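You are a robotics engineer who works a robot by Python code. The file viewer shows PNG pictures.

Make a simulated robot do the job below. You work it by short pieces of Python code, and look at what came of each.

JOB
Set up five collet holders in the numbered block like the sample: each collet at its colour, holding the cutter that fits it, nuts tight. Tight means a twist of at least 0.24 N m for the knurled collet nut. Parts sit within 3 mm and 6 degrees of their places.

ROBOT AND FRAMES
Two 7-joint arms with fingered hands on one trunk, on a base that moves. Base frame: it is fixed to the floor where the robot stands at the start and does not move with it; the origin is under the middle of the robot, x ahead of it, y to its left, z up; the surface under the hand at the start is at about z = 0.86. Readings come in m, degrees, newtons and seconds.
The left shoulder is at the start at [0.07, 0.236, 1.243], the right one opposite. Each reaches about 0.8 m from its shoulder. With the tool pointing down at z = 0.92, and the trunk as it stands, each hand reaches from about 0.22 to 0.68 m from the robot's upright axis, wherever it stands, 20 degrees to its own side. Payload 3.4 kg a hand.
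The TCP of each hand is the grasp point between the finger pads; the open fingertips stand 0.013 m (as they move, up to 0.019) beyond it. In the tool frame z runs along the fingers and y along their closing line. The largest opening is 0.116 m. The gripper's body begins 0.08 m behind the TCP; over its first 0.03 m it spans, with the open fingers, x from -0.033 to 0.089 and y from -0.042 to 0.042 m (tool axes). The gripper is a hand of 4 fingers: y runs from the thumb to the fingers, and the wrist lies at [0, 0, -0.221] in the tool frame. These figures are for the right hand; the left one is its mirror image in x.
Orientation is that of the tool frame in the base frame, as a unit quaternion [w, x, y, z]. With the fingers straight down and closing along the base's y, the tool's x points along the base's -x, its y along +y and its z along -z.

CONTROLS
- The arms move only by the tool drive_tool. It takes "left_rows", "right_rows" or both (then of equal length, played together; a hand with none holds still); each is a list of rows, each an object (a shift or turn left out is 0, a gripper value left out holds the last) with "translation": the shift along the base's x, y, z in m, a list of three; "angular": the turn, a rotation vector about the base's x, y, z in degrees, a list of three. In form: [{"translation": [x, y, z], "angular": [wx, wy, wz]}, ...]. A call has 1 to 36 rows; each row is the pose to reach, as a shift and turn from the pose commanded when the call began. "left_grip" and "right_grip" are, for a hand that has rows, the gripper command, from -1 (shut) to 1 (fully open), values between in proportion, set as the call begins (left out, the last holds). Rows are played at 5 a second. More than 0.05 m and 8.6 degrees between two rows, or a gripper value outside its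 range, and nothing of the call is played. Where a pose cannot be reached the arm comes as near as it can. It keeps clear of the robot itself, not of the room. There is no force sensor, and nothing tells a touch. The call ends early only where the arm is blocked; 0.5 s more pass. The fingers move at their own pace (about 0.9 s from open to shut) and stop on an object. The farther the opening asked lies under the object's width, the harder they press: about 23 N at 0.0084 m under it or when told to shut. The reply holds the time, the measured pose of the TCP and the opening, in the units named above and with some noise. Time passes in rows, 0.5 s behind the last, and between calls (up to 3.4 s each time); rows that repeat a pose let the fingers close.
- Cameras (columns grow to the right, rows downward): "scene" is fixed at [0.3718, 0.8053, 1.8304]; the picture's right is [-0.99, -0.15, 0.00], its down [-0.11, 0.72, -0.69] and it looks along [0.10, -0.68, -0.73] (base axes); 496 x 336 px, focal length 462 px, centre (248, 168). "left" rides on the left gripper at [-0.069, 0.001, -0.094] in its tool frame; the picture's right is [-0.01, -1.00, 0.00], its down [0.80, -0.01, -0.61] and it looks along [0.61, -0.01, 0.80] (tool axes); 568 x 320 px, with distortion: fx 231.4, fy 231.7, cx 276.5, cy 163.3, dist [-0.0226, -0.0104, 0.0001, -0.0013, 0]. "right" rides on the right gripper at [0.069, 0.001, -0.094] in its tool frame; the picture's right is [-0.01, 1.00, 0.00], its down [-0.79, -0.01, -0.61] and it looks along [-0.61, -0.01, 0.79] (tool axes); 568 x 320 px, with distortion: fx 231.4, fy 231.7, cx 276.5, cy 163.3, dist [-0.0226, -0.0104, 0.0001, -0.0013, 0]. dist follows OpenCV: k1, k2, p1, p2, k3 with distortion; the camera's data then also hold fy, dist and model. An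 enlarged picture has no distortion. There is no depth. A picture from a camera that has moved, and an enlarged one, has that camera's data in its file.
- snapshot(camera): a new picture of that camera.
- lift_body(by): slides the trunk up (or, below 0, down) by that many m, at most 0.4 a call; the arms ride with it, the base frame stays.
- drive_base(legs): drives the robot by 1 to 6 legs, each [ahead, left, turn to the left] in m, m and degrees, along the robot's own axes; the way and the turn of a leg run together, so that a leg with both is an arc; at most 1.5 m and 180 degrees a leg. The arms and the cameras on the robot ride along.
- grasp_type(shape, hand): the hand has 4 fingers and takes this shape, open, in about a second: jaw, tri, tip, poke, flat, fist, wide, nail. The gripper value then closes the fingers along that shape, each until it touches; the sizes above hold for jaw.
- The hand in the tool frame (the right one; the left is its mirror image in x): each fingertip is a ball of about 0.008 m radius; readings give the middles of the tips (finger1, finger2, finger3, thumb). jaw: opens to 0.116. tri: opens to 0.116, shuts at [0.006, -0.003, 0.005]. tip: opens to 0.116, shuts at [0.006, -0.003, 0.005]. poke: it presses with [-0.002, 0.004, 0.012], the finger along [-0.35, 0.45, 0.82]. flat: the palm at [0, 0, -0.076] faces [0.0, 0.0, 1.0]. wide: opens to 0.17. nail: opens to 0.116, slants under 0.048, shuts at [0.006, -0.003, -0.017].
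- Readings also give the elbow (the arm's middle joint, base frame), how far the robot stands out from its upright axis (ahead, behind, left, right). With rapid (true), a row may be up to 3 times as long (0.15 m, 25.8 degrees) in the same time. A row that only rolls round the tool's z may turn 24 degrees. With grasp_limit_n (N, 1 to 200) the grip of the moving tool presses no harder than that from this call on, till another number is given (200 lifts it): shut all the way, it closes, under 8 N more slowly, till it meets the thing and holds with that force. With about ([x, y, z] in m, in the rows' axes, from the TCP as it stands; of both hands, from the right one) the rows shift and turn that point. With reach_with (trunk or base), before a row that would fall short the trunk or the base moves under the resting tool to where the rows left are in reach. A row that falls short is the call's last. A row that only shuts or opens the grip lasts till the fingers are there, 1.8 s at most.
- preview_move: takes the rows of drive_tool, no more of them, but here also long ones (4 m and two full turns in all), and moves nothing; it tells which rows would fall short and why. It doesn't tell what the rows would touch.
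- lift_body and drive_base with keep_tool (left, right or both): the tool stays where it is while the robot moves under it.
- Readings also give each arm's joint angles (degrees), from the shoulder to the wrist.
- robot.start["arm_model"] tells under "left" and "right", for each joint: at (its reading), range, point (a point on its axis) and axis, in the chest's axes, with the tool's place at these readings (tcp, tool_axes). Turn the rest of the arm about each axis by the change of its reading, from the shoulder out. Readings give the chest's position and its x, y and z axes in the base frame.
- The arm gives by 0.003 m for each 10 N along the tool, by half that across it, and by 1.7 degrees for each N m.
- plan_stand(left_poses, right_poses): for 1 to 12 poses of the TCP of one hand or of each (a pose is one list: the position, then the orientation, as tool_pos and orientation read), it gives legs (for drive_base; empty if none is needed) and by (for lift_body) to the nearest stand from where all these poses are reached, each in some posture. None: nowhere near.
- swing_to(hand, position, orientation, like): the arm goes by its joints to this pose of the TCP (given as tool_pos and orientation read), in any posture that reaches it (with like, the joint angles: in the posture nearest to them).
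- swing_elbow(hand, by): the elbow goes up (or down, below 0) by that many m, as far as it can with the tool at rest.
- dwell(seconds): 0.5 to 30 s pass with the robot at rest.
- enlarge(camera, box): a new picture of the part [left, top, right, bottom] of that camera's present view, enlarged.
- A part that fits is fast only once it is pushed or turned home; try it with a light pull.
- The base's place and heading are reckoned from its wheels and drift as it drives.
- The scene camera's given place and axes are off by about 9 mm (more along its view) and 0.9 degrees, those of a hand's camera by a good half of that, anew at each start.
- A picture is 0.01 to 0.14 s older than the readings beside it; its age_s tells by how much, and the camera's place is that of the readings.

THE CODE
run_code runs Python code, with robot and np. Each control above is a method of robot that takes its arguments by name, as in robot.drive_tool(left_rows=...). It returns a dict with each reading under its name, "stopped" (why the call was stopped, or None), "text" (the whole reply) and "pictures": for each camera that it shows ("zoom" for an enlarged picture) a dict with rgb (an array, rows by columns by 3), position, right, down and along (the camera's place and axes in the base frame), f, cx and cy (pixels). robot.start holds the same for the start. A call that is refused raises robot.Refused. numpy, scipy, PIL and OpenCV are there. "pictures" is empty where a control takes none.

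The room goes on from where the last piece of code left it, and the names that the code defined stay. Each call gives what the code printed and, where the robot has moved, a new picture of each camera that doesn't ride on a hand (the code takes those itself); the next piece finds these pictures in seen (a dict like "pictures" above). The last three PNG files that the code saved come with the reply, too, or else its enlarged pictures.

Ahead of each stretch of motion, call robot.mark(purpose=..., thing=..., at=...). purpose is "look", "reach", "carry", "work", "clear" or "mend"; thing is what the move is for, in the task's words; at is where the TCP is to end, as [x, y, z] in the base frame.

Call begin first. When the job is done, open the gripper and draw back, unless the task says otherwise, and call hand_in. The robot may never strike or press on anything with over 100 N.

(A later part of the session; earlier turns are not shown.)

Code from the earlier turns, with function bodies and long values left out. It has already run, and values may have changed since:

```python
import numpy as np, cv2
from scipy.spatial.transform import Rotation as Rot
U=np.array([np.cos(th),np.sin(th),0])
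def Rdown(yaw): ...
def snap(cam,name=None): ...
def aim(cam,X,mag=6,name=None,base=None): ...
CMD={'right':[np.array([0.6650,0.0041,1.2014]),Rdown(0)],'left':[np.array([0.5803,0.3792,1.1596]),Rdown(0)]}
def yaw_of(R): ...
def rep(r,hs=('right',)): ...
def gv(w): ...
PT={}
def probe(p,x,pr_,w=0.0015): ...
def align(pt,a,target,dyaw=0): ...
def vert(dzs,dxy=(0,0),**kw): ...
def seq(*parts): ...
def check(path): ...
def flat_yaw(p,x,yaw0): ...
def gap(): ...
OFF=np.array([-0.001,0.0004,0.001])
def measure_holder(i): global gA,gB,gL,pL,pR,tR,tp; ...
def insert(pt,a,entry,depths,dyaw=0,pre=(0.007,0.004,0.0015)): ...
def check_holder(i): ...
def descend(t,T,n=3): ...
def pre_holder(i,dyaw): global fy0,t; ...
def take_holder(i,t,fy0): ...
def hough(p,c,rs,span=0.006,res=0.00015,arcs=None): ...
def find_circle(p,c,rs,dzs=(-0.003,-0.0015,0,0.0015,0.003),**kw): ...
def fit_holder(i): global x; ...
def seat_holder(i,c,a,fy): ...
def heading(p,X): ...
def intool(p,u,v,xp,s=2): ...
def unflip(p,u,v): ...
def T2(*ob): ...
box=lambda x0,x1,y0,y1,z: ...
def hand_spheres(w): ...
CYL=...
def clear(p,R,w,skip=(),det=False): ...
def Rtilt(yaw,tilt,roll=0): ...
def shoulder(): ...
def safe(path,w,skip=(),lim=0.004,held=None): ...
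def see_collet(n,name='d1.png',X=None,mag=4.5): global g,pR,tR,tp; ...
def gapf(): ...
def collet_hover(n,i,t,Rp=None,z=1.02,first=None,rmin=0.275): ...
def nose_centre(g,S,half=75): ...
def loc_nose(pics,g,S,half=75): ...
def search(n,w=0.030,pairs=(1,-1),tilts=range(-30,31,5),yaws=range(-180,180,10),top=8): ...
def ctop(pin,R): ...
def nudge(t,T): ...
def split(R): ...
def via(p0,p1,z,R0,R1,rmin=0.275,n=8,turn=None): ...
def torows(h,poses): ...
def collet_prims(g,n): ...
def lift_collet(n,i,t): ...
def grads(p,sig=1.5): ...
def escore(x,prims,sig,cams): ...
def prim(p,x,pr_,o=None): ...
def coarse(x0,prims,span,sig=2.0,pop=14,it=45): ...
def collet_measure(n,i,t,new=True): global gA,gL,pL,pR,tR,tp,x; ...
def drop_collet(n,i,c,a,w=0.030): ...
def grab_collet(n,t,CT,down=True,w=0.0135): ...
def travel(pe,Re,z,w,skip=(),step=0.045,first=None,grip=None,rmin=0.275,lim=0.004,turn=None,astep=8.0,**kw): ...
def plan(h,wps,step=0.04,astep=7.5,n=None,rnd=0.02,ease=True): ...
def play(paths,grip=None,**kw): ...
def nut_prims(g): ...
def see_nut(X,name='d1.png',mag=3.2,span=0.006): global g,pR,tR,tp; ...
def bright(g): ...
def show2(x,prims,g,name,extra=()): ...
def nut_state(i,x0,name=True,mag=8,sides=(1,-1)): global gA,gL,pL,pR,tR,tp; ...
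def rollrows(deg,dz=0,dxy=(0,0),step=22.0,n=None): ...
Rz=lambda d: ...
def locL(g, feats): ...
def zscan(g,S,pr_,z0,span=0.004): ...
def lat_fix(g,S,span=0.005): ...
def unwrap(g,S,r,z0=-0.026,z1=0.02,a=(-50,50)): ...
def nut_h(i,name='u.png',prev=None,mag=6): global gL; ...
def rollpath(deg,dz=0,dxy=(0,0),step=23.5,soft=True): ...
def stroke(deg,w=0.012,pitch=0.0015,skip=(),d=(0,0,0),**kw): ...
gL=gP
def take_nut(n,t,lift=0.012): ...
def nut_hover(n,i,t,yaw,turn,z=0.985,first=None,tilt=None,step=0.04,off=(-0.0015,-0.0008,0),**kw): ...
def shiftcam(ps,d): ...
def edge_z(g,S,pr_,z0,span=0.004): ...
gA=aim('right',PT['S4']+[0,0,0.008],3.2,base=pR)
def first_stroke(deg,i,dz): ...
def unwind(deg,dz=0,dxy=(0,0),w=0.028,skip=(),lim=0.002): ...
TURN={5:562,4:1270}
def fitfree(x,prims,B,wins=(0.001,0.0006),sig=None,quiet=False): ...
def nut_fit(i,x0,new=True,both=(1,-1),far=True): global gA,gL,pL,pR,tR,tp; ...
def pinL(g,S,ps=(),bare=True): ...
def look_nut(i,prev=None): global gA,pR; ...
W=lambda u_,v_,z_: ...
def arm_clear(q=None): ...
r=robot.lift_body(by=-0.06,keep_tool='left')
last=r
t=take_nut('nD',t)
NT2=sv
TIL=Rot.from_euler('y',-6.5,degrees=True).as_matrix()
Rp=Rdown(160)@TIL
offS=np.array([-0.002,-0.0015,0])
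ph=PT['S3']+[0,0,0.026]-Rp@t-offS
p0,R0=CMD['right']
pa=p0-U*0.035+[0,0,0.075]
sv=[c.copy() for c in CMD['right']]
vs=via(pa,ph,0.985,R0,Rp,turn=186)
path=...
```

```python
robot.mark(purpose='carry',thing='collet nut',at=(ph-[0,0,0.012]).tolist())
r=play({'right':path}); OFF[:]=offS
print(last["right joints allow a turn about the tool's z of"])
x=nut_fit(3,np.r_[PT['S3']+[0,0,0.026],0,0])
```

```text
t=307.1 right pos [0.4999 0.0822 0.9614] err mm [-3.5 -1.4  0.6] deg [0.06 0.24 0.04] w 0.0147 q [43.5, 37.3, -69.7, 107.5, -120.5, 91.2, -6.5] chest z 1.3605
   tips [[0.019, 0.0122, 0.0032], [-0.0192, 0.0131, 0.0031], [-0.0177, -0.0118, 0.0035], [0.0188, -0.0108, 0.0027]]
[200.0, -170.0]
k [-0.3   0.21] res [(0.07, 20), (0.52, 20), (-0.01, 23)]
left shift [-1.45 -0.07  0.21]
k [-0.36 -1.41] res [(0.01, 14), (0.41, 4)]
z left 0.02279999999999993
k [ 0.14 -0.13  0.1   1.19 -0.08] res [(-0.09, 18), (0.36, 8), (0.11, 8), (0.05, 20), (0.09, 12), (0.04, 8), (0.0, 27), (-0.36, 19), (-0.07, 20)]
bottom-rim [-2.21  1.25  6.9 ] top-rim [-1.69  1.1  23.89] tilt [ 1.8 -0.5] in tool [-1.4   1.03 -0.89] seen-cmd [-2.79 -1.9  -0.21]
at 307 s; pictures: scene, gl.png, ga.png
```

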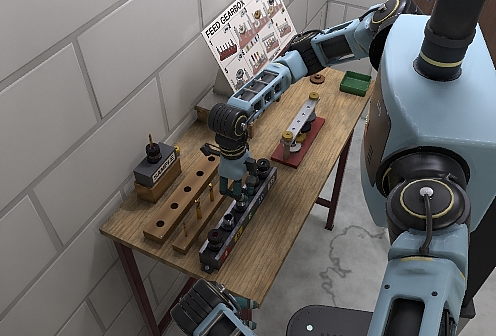

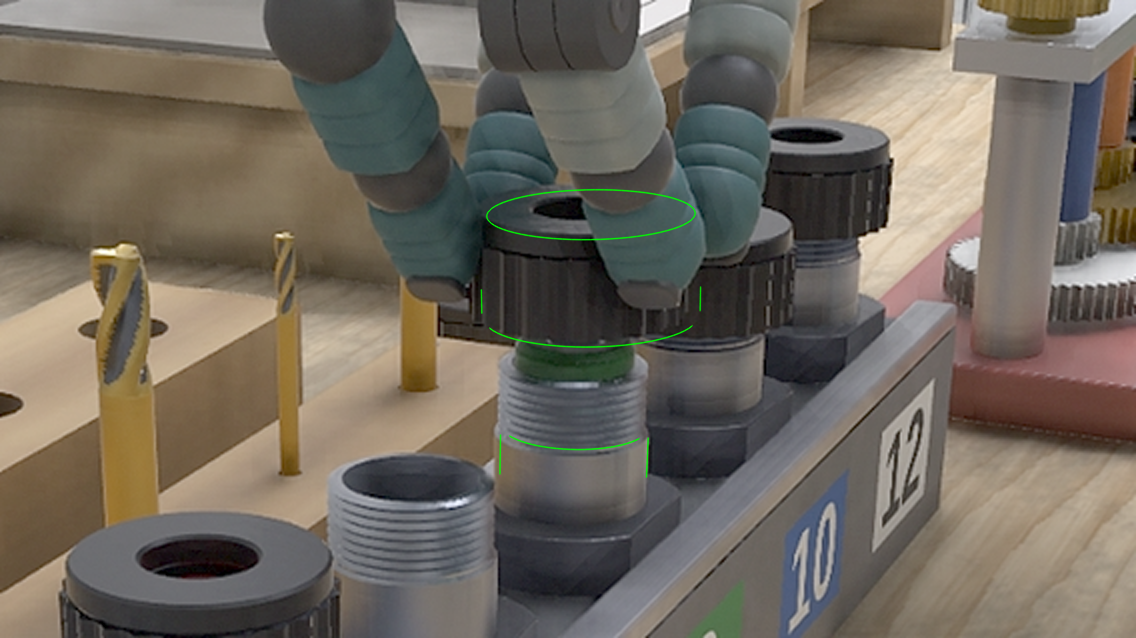

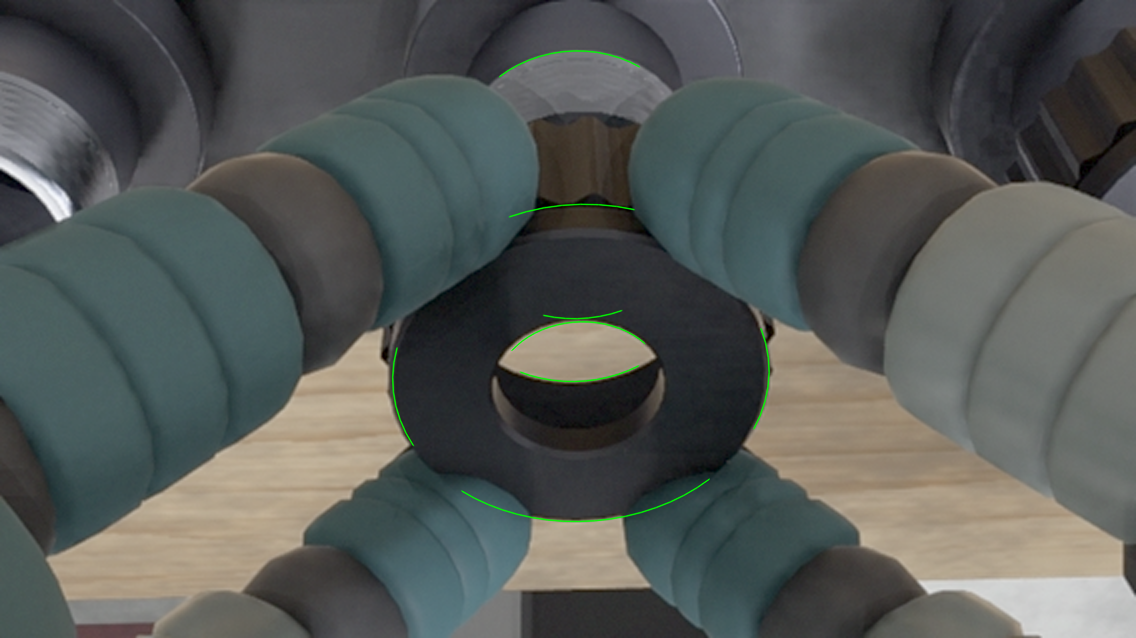

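```python
x=nut_fit(3,x,new=False,far=False,both=(-1,))
for q in [('sil',.015,.021,.0125,.0125,1),('sil',.015,.021,.0125,.0125,-1),('arc',.0225,.0125,-60,60)]: print(q,probe(gA,np.r_[PT['S3'],0,0],q))
```

```text
k [-0.3   0.21] res [(0.07, 20), (0.52, 20), (-0.01, 23)]
left shift [-1.45 -0.07  0.21]
k [-0.34 -1.43] res [(-0.0, 14)]
z left 0.021593928098600168
k [ 0.58  0.07  0.27 -0.1  -0.42] res [(0.03, 16), (0.04, 8), (0.36, 5), (-0.02, 20), (0.29, 9), (0.18, 7), (0.02, 26), (0.02, 20)]
bottom-rim [-2.31  2.08  5.87] top-rim [-2.18  1.8  22.86] tilt [ 0.5 -0.9] in tool [-1.94  0.55  0.21] seen-cmd [-2.79 -1.9  -0.21]
('sil', 0.015, 0.021, 0.0125, 0.0125, 1) [-0.21  0.9   1.06]
('sil', 0.015, 0.021, 0.0125, 0.0125, -1) [-1.14 -0.48  0.09]
('arc', 0.0225, 0.0125, -60, 60) [0.56 0.71 0.82]
at 307 s; pictures: gl.png, ga.png
```

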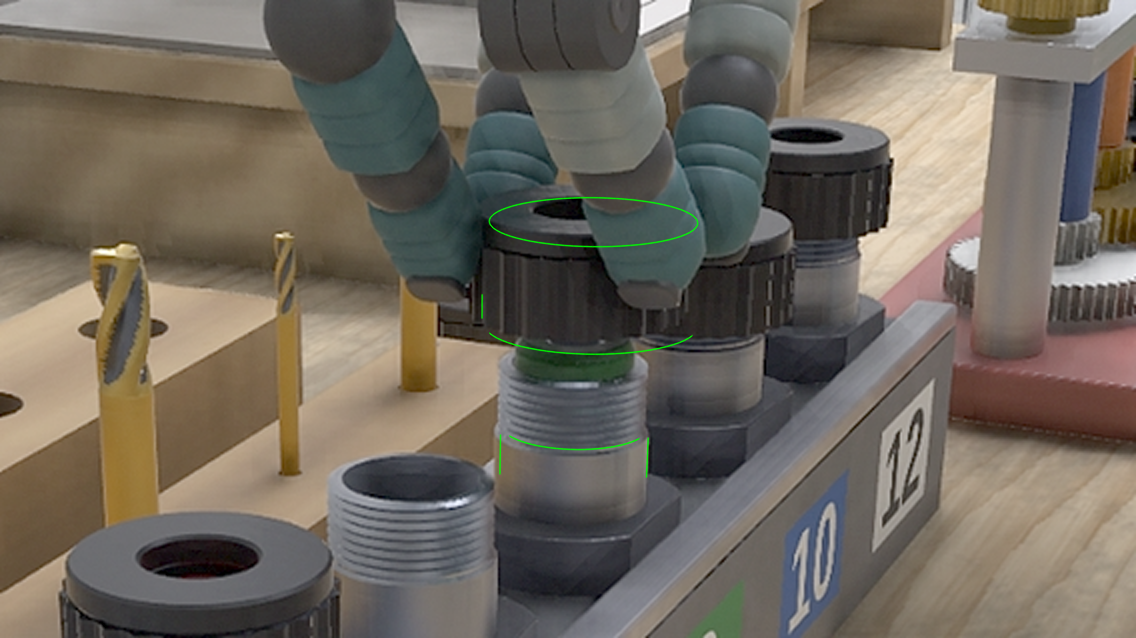

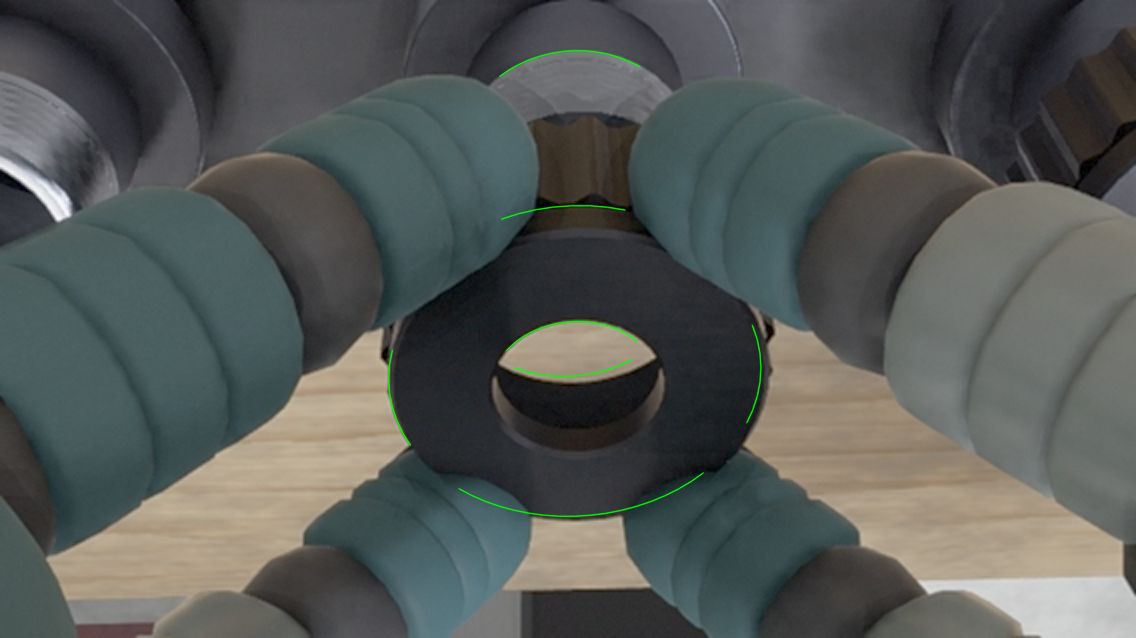

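```python
S=PT['S3']; a=np.array([np.radians(1.3),np.radians(-0.3),1]); a/=np.linalg.norm(a)
bot=S+[-0.0021,0.0012,0.0069]
pn,Rn=align(bot,a,S)
r=play({'right':[(pn+[0,0,0.0055],Rn),(pn+[0,0,0.0035],Rn),(pn+[0,0,0.0025],Rn)]})
x=nut_fit(3,np.r_[S+[0,0,0.0195],0,0],far=False)
```

```text
t=308.0 right pos [0.5046 0.0804 0.9575] err mm [-0.5 -2.1  1. ] deg [-0.03 -0.02  0.05] w 0.0147 q [43.3, 37.7, -70.2, 107.9, -122.3, 90.3, -6.2] chest z 1.3605
   tips [[0.019, 0.0122, 0.0032], [-0.0192, 0.0131, 0.0031], [-0.0177, -0.0118, 0.0035], [0.0188, -0.0108, 0.0027]]
k [-0.38  0.26] res [(0.04, 20), (0.47, 12), (0.0, 22)]
left shift [-1.43 -0.07  0.26]
k [-0.96 -1.08] res [(-0.02, 11)]
z left 0.02109999999999934
k [ 0.2  -0.18  0.41 -0.86  0.18] res [(-0.04, 18), (-0.23, 8), (-0.03, 8), (-0.1, 20), (0.34, 11), (-0.1, 6), (0.05, 24), (-0.14, 19), (0.04, 19)]
bottom-rim [ 2.69 -1.02  4.92] top-rim [ 2.6  -0.82 21.92] tilt [-0.3  0.7] in tool [ 0.14  0.6  -2.96] seen-cmd [-2.55 -2.19  0.24]
at 308 s; pictures: scene, gl.png, ga.png
```

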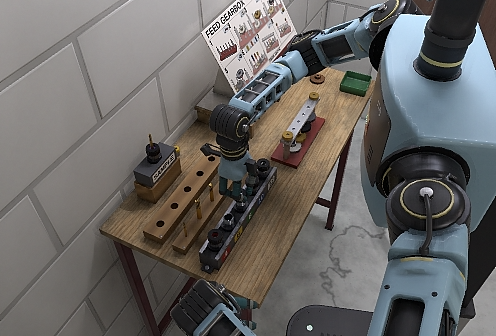

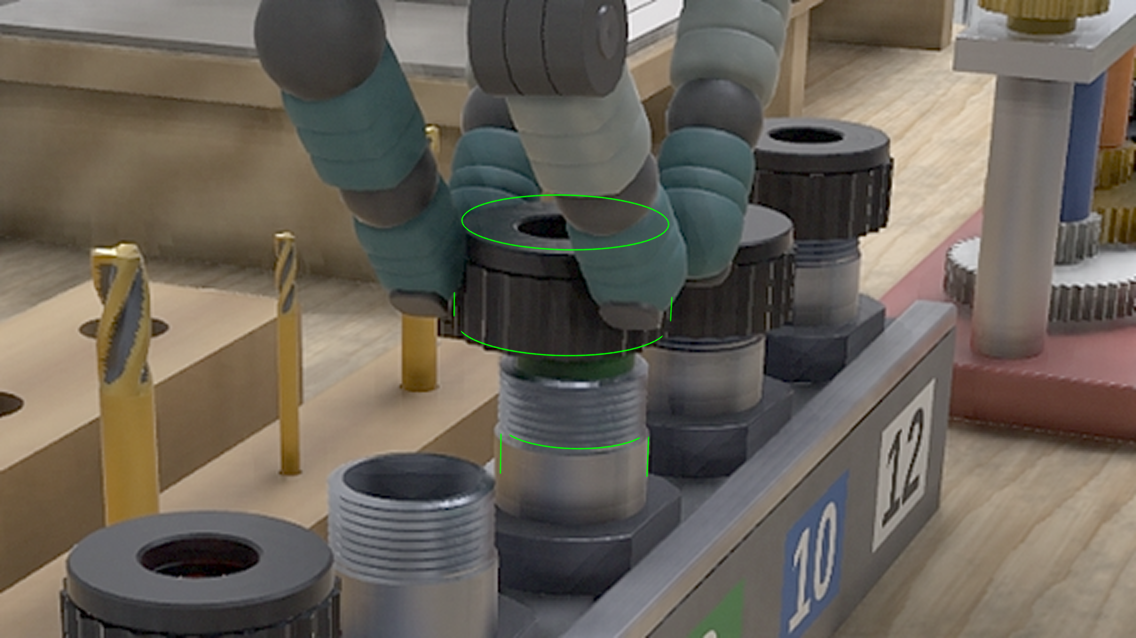

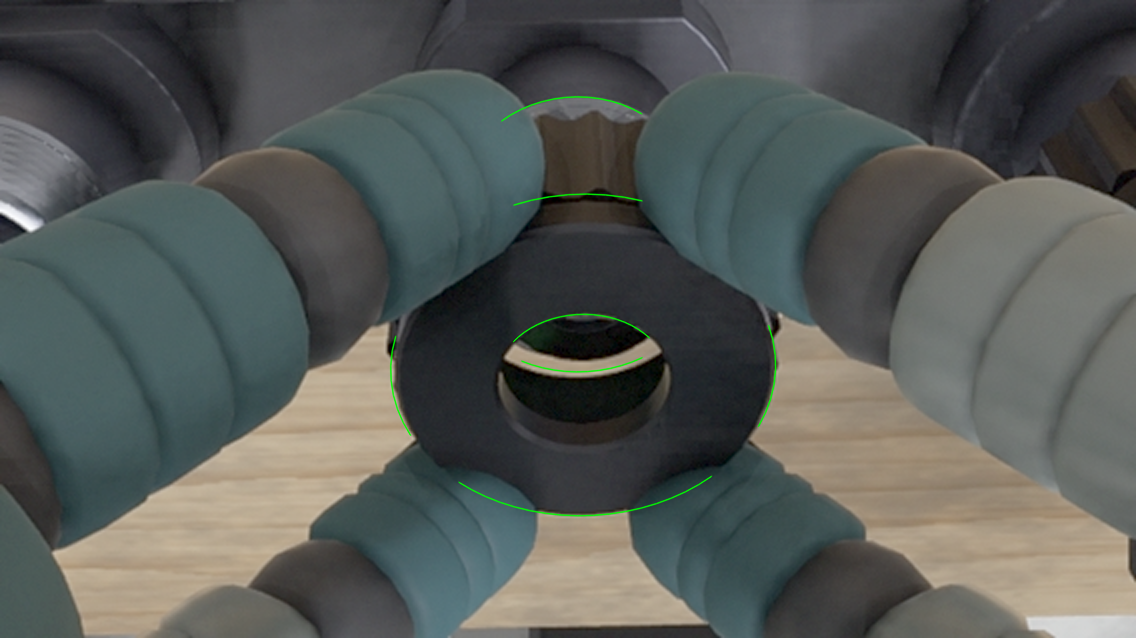

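```python
p0,R0=CMD['right']; d=np.array([-0.0017,0.0005,0])
r=play({'right':[(p0+d,R0),(p0+d+[0,0,-0.0015],R0)]})
x=nut_fit(3,np.r_[S+[0.0003,0,0.0197],0,0],far=False)
```

```text
t=308.8 right pos [0.5024 0.0794 0.9565] err mm [-1.  -3.6  1.5] deg [-0.03 -0.02  0.05] w 0.0147 q [43.0, 37.8, -70.4, 108.1, -122.5, 90.0, -6.2] chest z 1.3605
   tips [[0.019, 0.0122, 0.0032], [-0.0192, 0.0131, 0.0031], [-0.0177, -0.0118, 0.0035], [0.0188, -0.0108, 0.0027]]
k [-0.33 -0.18] res [(0.1, 20), (0.53, 19), (0.02, 22)]
left shift [-1.37 -0.06 -0.18]
k [ 0.44 -0.83] res [(0.03, 14)]
z left 0.019599999999999618
k [ 0.32 -0.02  0.04  0.38  0.  ] res [(-0.07, 18), (0.1, 8), (0.29, 8), (0.02, 20), (0.06, 12), (-0.01, 8), (-0.0, 27), (0.17, 19), (0.01, 19)]
bottom-rim [-2.58 -0.24  2.89] top-rim [-2.37 -0.18 19.89] tilt [0.7 0.2] in tool [-1.26  0.72 -1.05] seen-cmd [-2.91 -2.23  1.48]
at 309 s; pictures: scene, gl.png, ga.png
```

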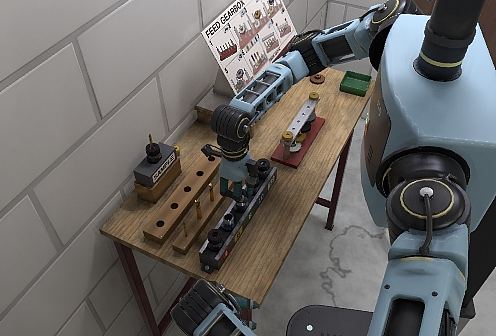

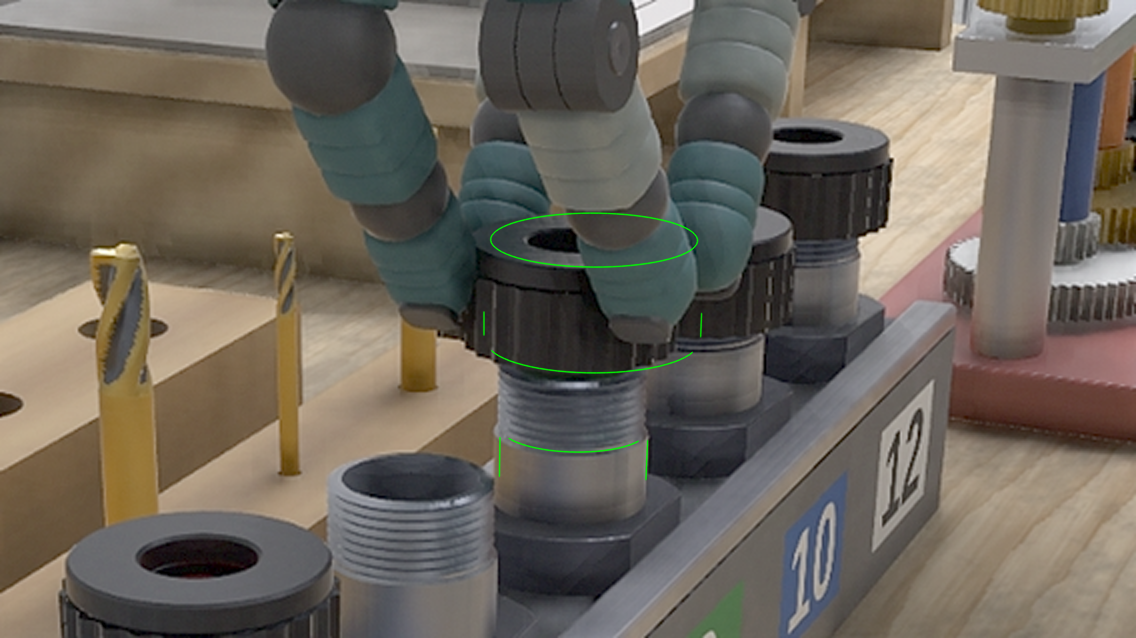

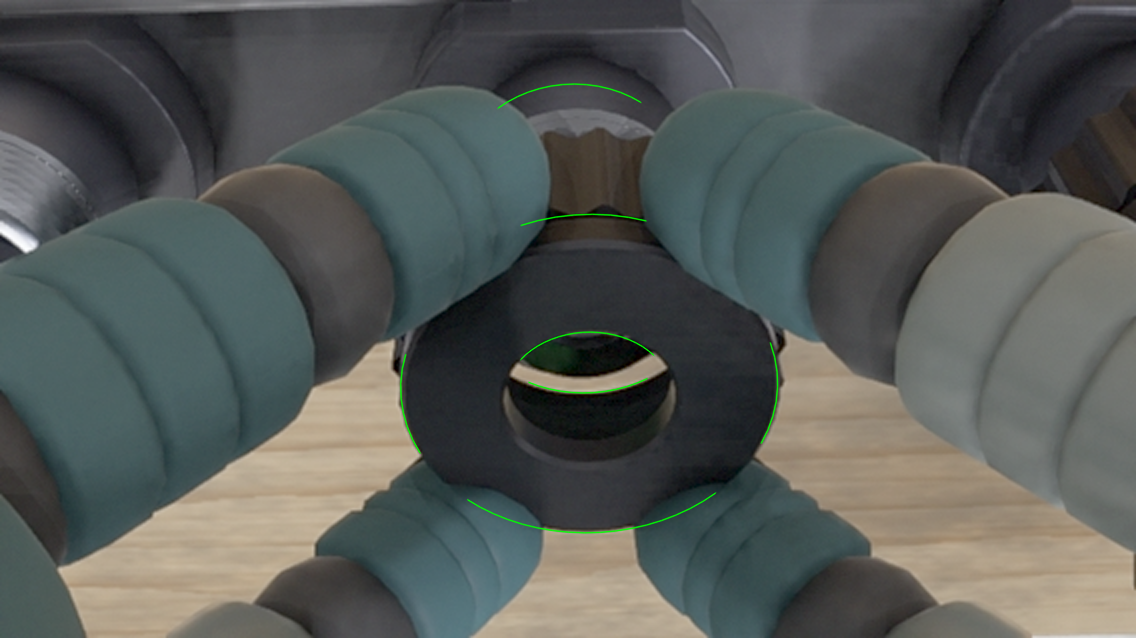

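```python
r=vert([-0.002,-0.0045,-0.0068],dxy=(0,-0.0001)); look_nut(3)
```

```text
t=309.7 right pos [0.5022 0.0807 0.9515] err mm [-1.2 -2.2  3.3] deg [ 0.08 -0.04 -0.07] w 0.0153 q [42.8, 37.4, -70.7, 107.2, -122.9, 89.5, -6.4] chest z 1.3596
   tips [[0.019, 0.0122, 0.0032], [-0.0192, 0.0131, 0.0031], [-0.0177, -0.0118, 0.0035], [0.0188, -0.0108, 0.0027]]
at 310 s; pictures: scene, u.png, ga.png, gl.png
```

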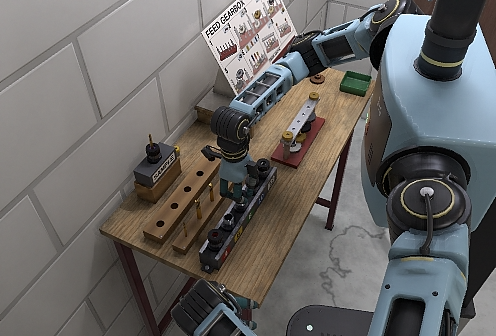

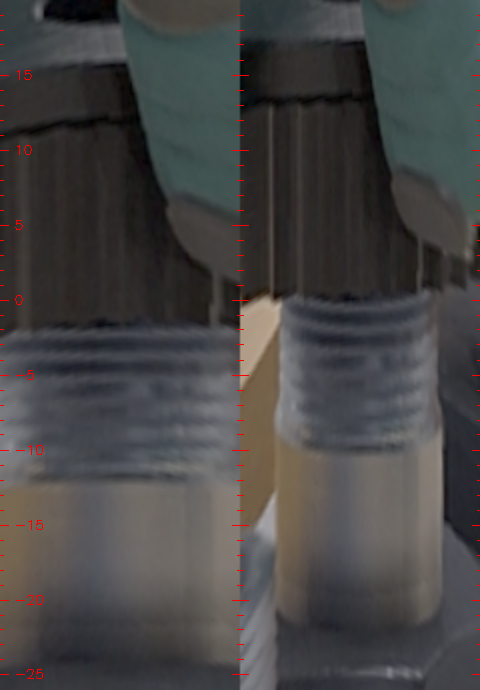

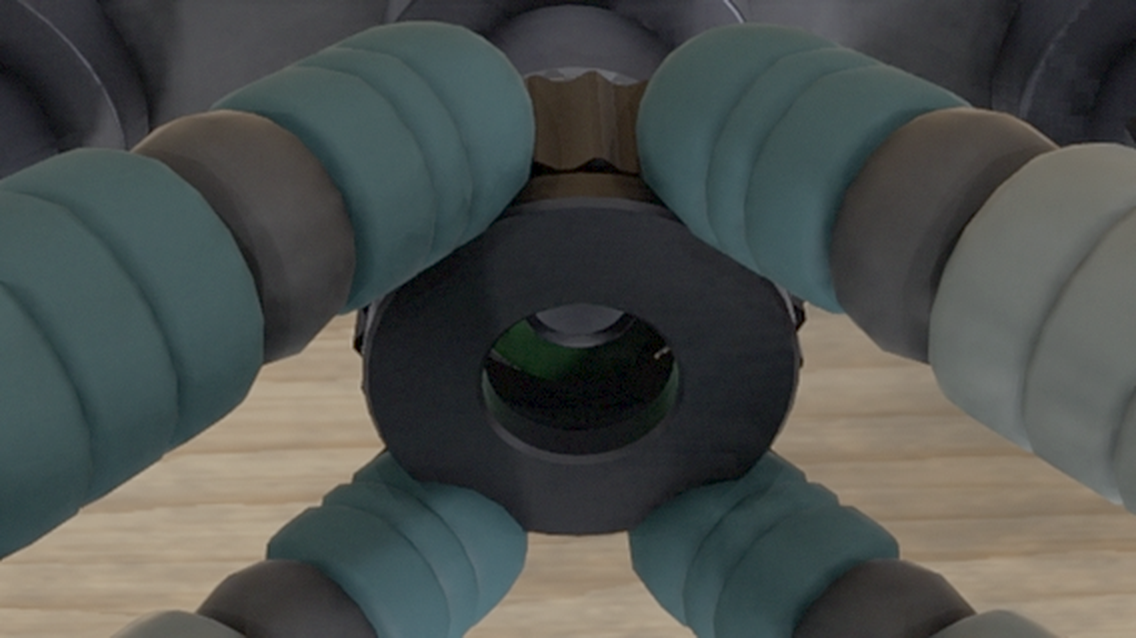

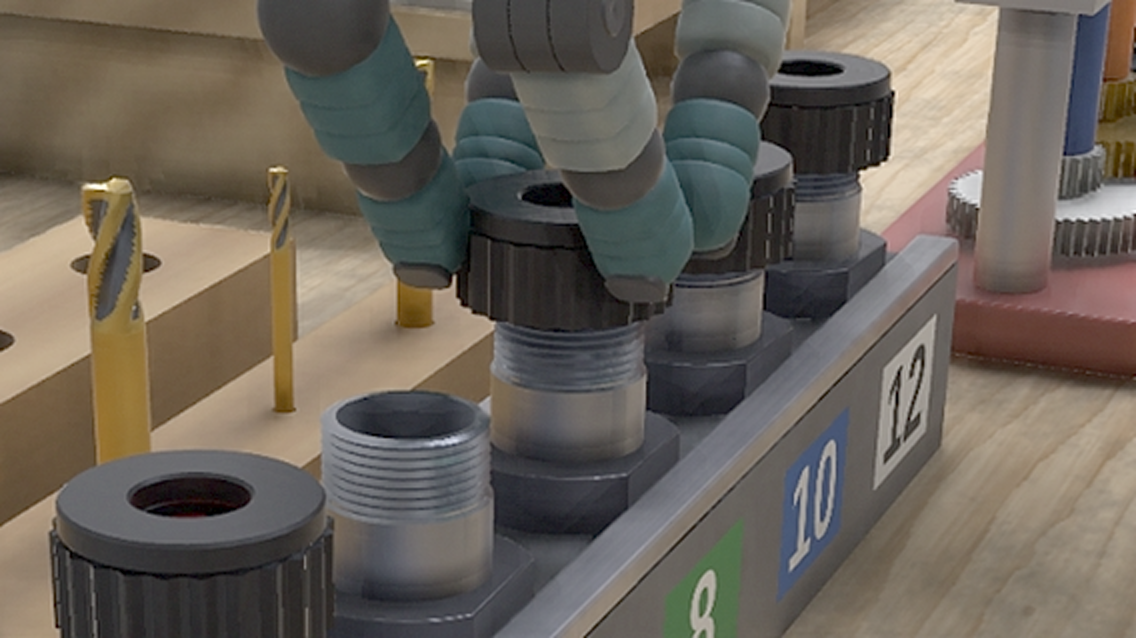

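```python
p0,R0=CMD['right']
robot.mark(purpose='work',thing='collet nut',at=(p0+[-0.001,0,0]).tolist())
r=play({'right':[(p0+[-0.0005,0.0003,0.0012],Rz(4)@R0),(p0+[-0.0008,0.0004,0.0003],Rz(10)@R0)]})
gP=gL; look_nut(3,gP)
```

```text
t=310.5 right pos [0.5025 0.0817 0.9508] err mm [-0.1 -1.6  2.3] deg [ 0.08  0.13 -0.12] w 0.0153 q [44.3, 36.9, -72.6, 106.5, -122.3, 89.5, -15.6] chest z 1.3602
   tips [[0.019, 0.0122, 0.0032], [-0.0189, 0.012, 0.0034], [-0.0177, -0.0118, 0.0035], [0.0188, -0.0108, 0.0027]]
at 311 s; pictures: scene, u.png, ga.png, gl.png
```

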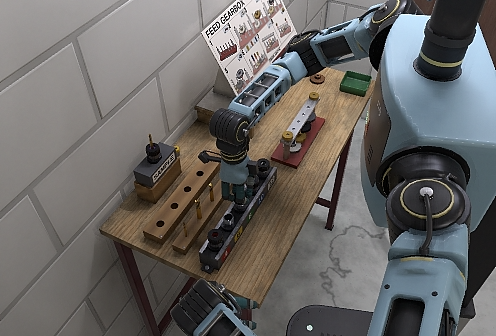

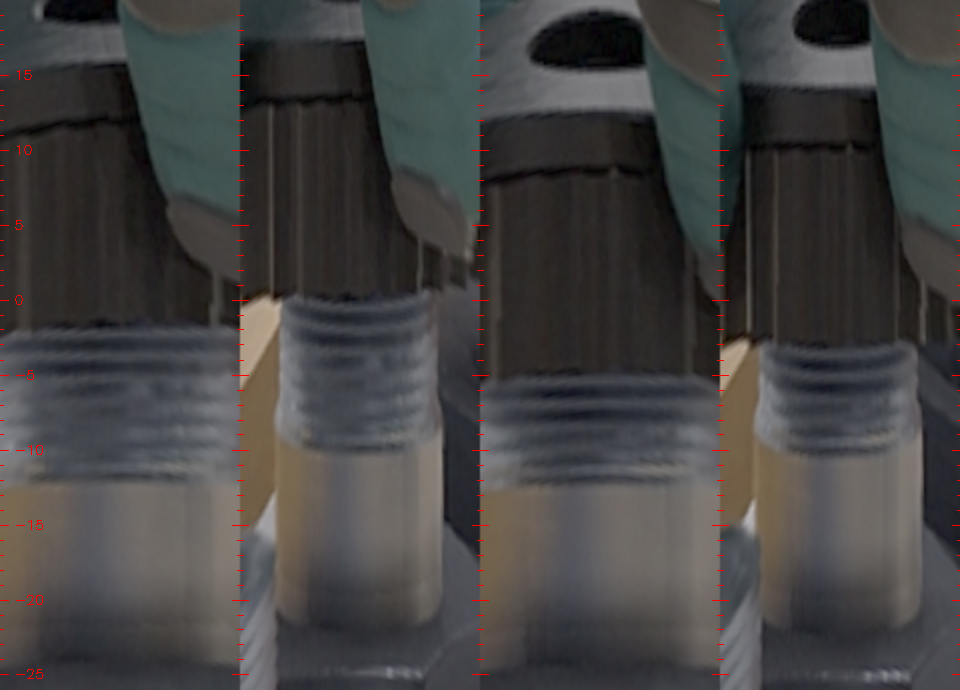

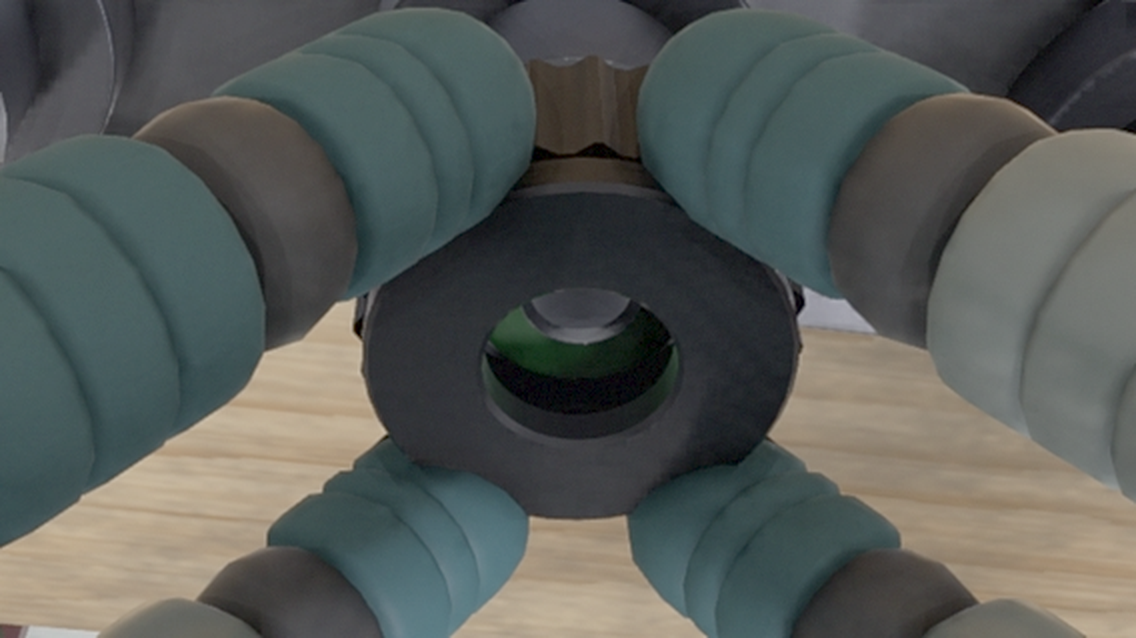

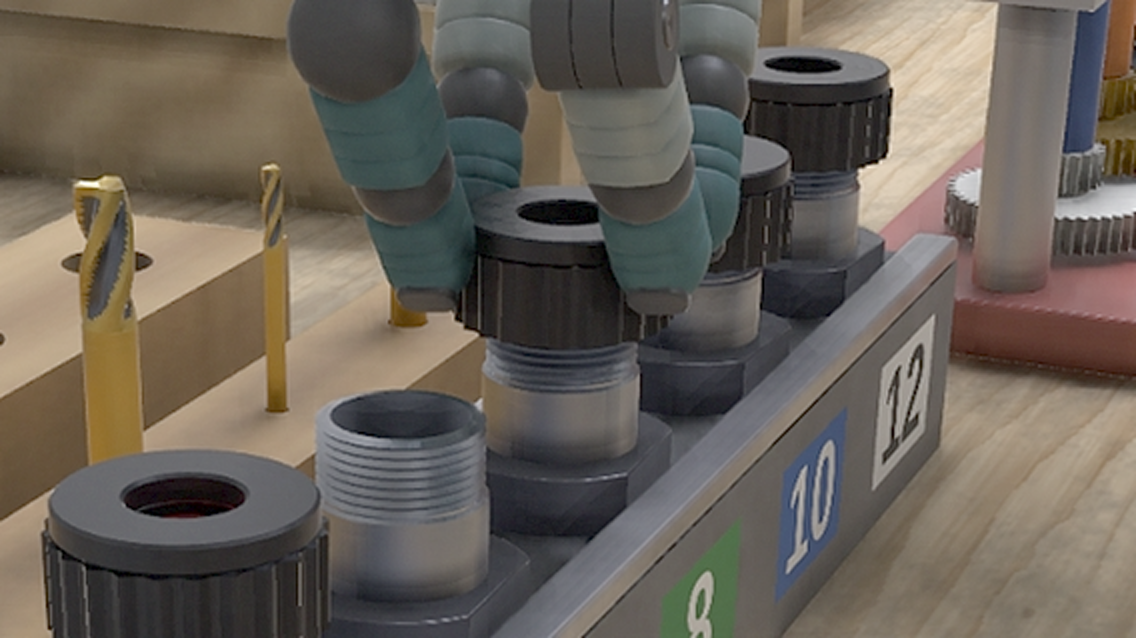

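```python
path=rollpath(-172,-0.0003,step=8.3); safe(path,0.012,('table','S3'))
check(path); robot.mark(purpose='work',thing='collet nut',at=path[-1][0].tolist()); r=play({'right':path}); TURN[3]=172
gP=gL; look_nut(3,gP); print(last["right joints allow a turn about the tool's z of"])
```

```text
clearance (0.0094, 'S4', array([0.503, 0.083, 0.948])) rows 22
t=315.4 right pos [0.4997 0.0808 0.9505] err mm [-2.9 -2.5  2.3] deg [0.03 0.24 0.04] w 0.0152 q [19.1, 29.1, -49.6, 114.5, -150.2, 99.9, 146.9] chest z 1.3583
   tips [[0.0187, 0.0111, 0.003], [-0.0189, 0.012, 0.0034], [-0.0177, -0.0118, 0.0035], [0.0188, -0.0108, 0.0027]]
[40.0, -350.0]
at 315 s; pictures: scene, u.png, ga.png, gl.png
```

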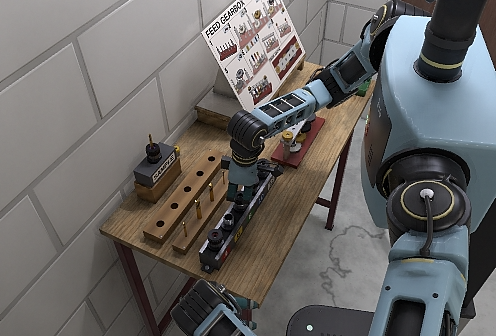

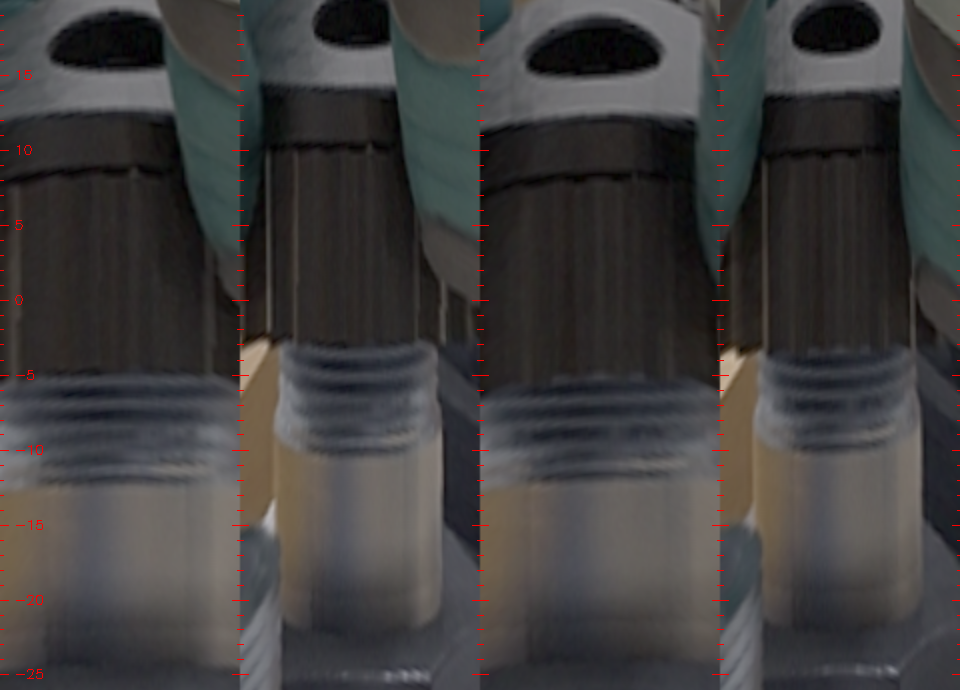

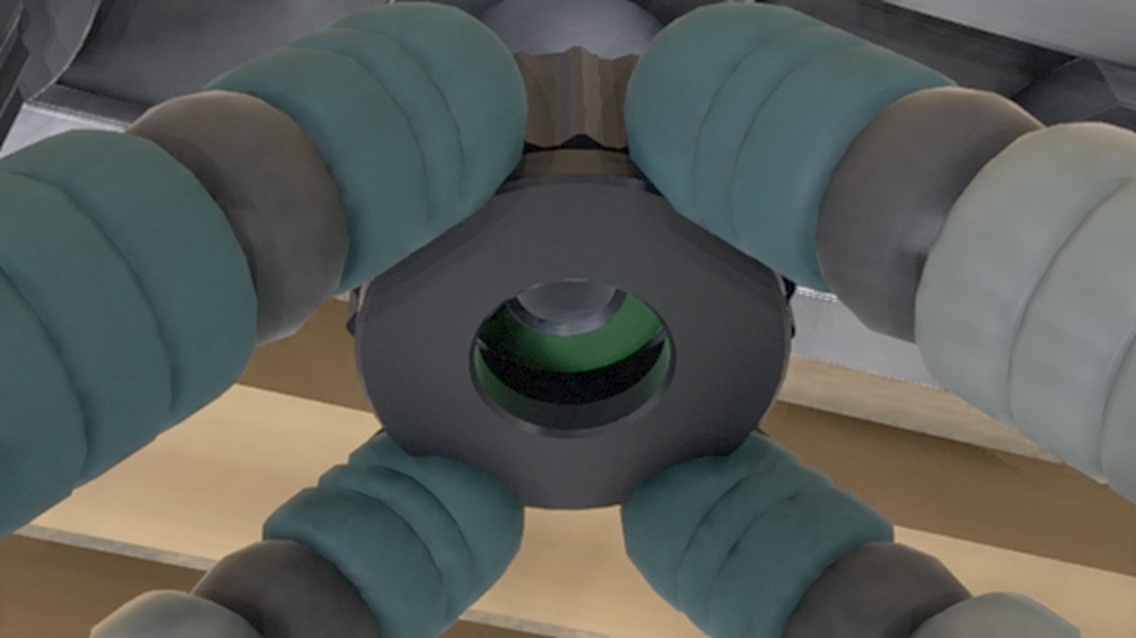

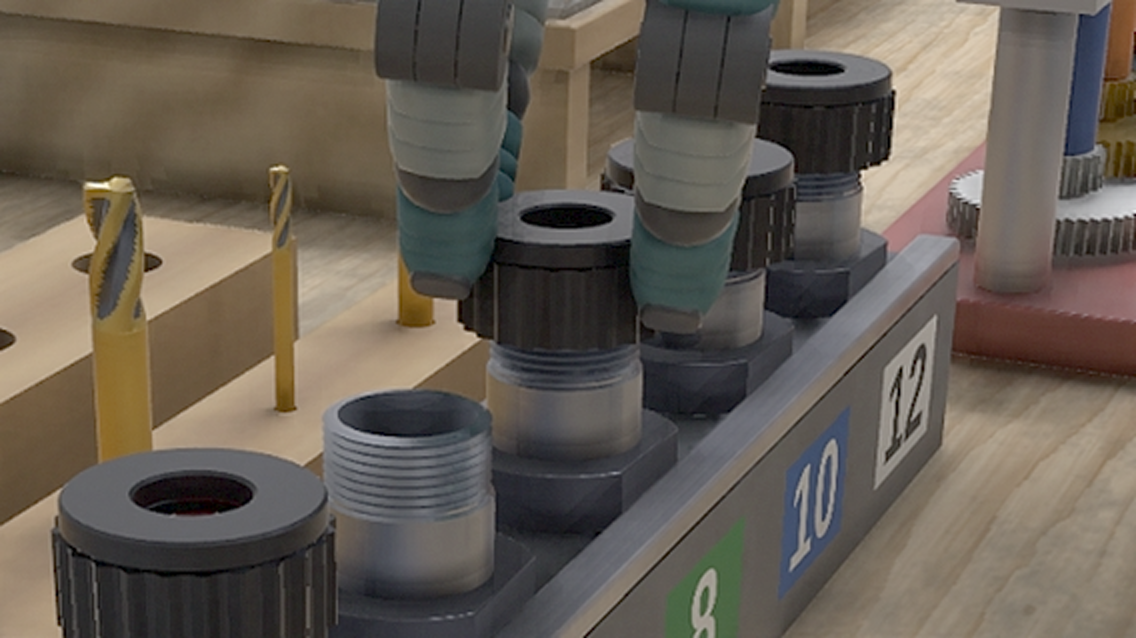

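```python
p0,R0=CMD['right']; y0=split(R0)[0]; print(y0)
sv=[c.copy() for c in CMD['right']]; CMD['right']=[p0+[0.0005,0,0.0008],Rdown(y0+5)]
path=[(p0+[0,0,0.0005],R0),tuple(CMD['right'])]+rollpath(337); CMD['right']=sv
safe(path,0.028,('table','S3'),0.002); robot.mark(purpose='reach',thing='collet nut',at=path[-1][0].tolist())
r=play({'right':path},{'right':gv(0.028)})
t=see_nut(PT['S3']+[0,0,0.013],span=0.003); print(last["right joints allow a turn about the tool's z of"])
```

```text
-1.9981207417971518
clearance (0.005900000000000001, 'S4', array([0.503, 0.083, 0.949])) rows 18
t=320.5 right pos [0.5009 0.0827 0.9506] err mm [-2.2 -0.6  1.6] deg [ 0.    0.   -0.04] w 0.0298 q [70.8, 38.7, -103.6, 111.1, -114.3, 72.4, -172.0] chest z 1.3574
   tips [[0.0195, 0.0215, 0.0048], [-0.0191, 0.0216, 0.0033], [-0.0192, -0.0224, 0.0038], [0.018, -0.0222, 0.0037]]
top [0.5012 0.0822 0.9514] tilt deg [ 0. -0.] res mm [(-0.07, 28), (0.04, 26), (-0.09, 21), (0.03, 18)]
in tool [ 0.31  0.81 -1.02] seen-cmd [-0.0018 -0.002   0.0014]
[360.0, 0.0]
at 320 s; pictures: scene, d1.png
```

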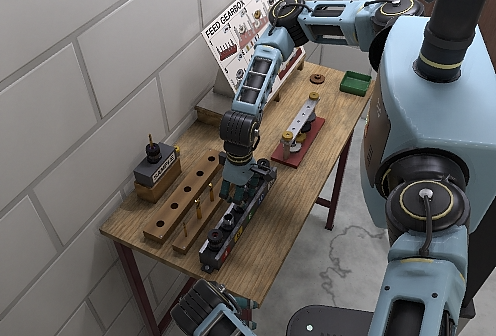

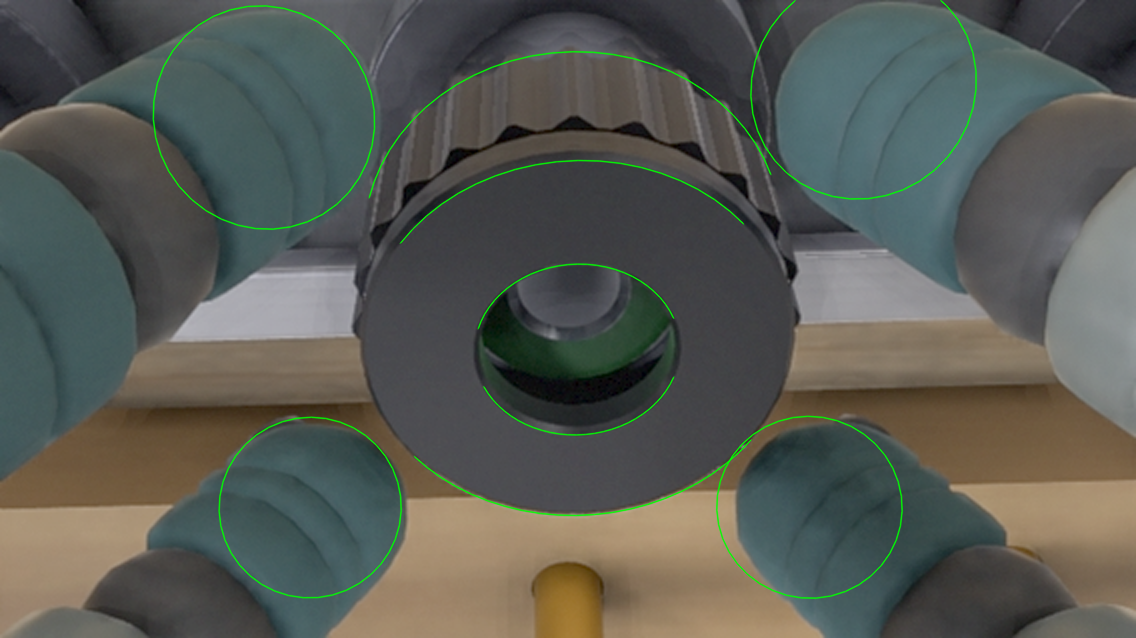

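```python
r=stroke(345,skip=('S3',),d=(0,0,-0.0005))
r=unwind(336,dz=0.0003,skip=('S3',))
r=stroke(338,skip=('S3',)); TURN[3]+=683
gP=gL; look_nut(3,gP); print(CMD['right'][0],yaw_of(CMD['right'][1]))
```

```text
clearance (0.0103, 'S4', array([0.503, 0.083, 0.948])) rows 18
t=325.3 right pos [0.5025 0.081  0.9479] err mm [-0.6 -2.3  0.8] deg [ 0.12  0.11 -0.05] w 0.0175 q [23.9, 29.7, -51.8, 110.5, -142.4, 100.3, 150.7] chest z 1.3584
   tips [[0.0185, 0.0122, 0.0038], [-0.0188, 0.0138, 0.0034], [-0.0193, -0.0129, 0.0023], [0.0184, -0.0138, 0.0023]]
clearance (0.0056, 'S4', array([0.503, 0.083, 0.947])) rows 17
t=330.0 right pos [0.503  0.0808 0.9475] err mm [-0.1 -2.5  0.1] deg [ 0.19 -0.17  0.15] w 0.0288 q [70.1, 38.8, -103.3, 110.7, -114.9, 72.1, -163.4] chest z 1.3568
   tips [[0.0191, 0.0219, 0.0042], [-0.0188, 0.0219, 0.0041], [-0.0183, -0.0216, 0.0037], [0.0183, -0.0218, 0.0047]]
clearance (0.0099, 'S4', array([0.503, 0.083, 0.946])) rows 18
t=334.8 right pos [0.5017 0.0815 0.9471] err mm [-1.4 -1.8  1.2] deg [ 0.03  0.46 -0.34] w 0.017 q [24.1, 29.5, -52.0, 110.1, -142.3, 100.3, 153.0] chest z 1.3568
   tips [[0.0187, 0.0134, 0.0038], [-0.0189, 0.0124, 0.0031], [-0.0194, -0.0127, 0.0025], [0.0182, -0.0153, 0.003]]
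[0.5031 0.0833 0.9459] -6.99812074179714
at 335 s; pictures: scene, u.png, ga.png, gl.png
```

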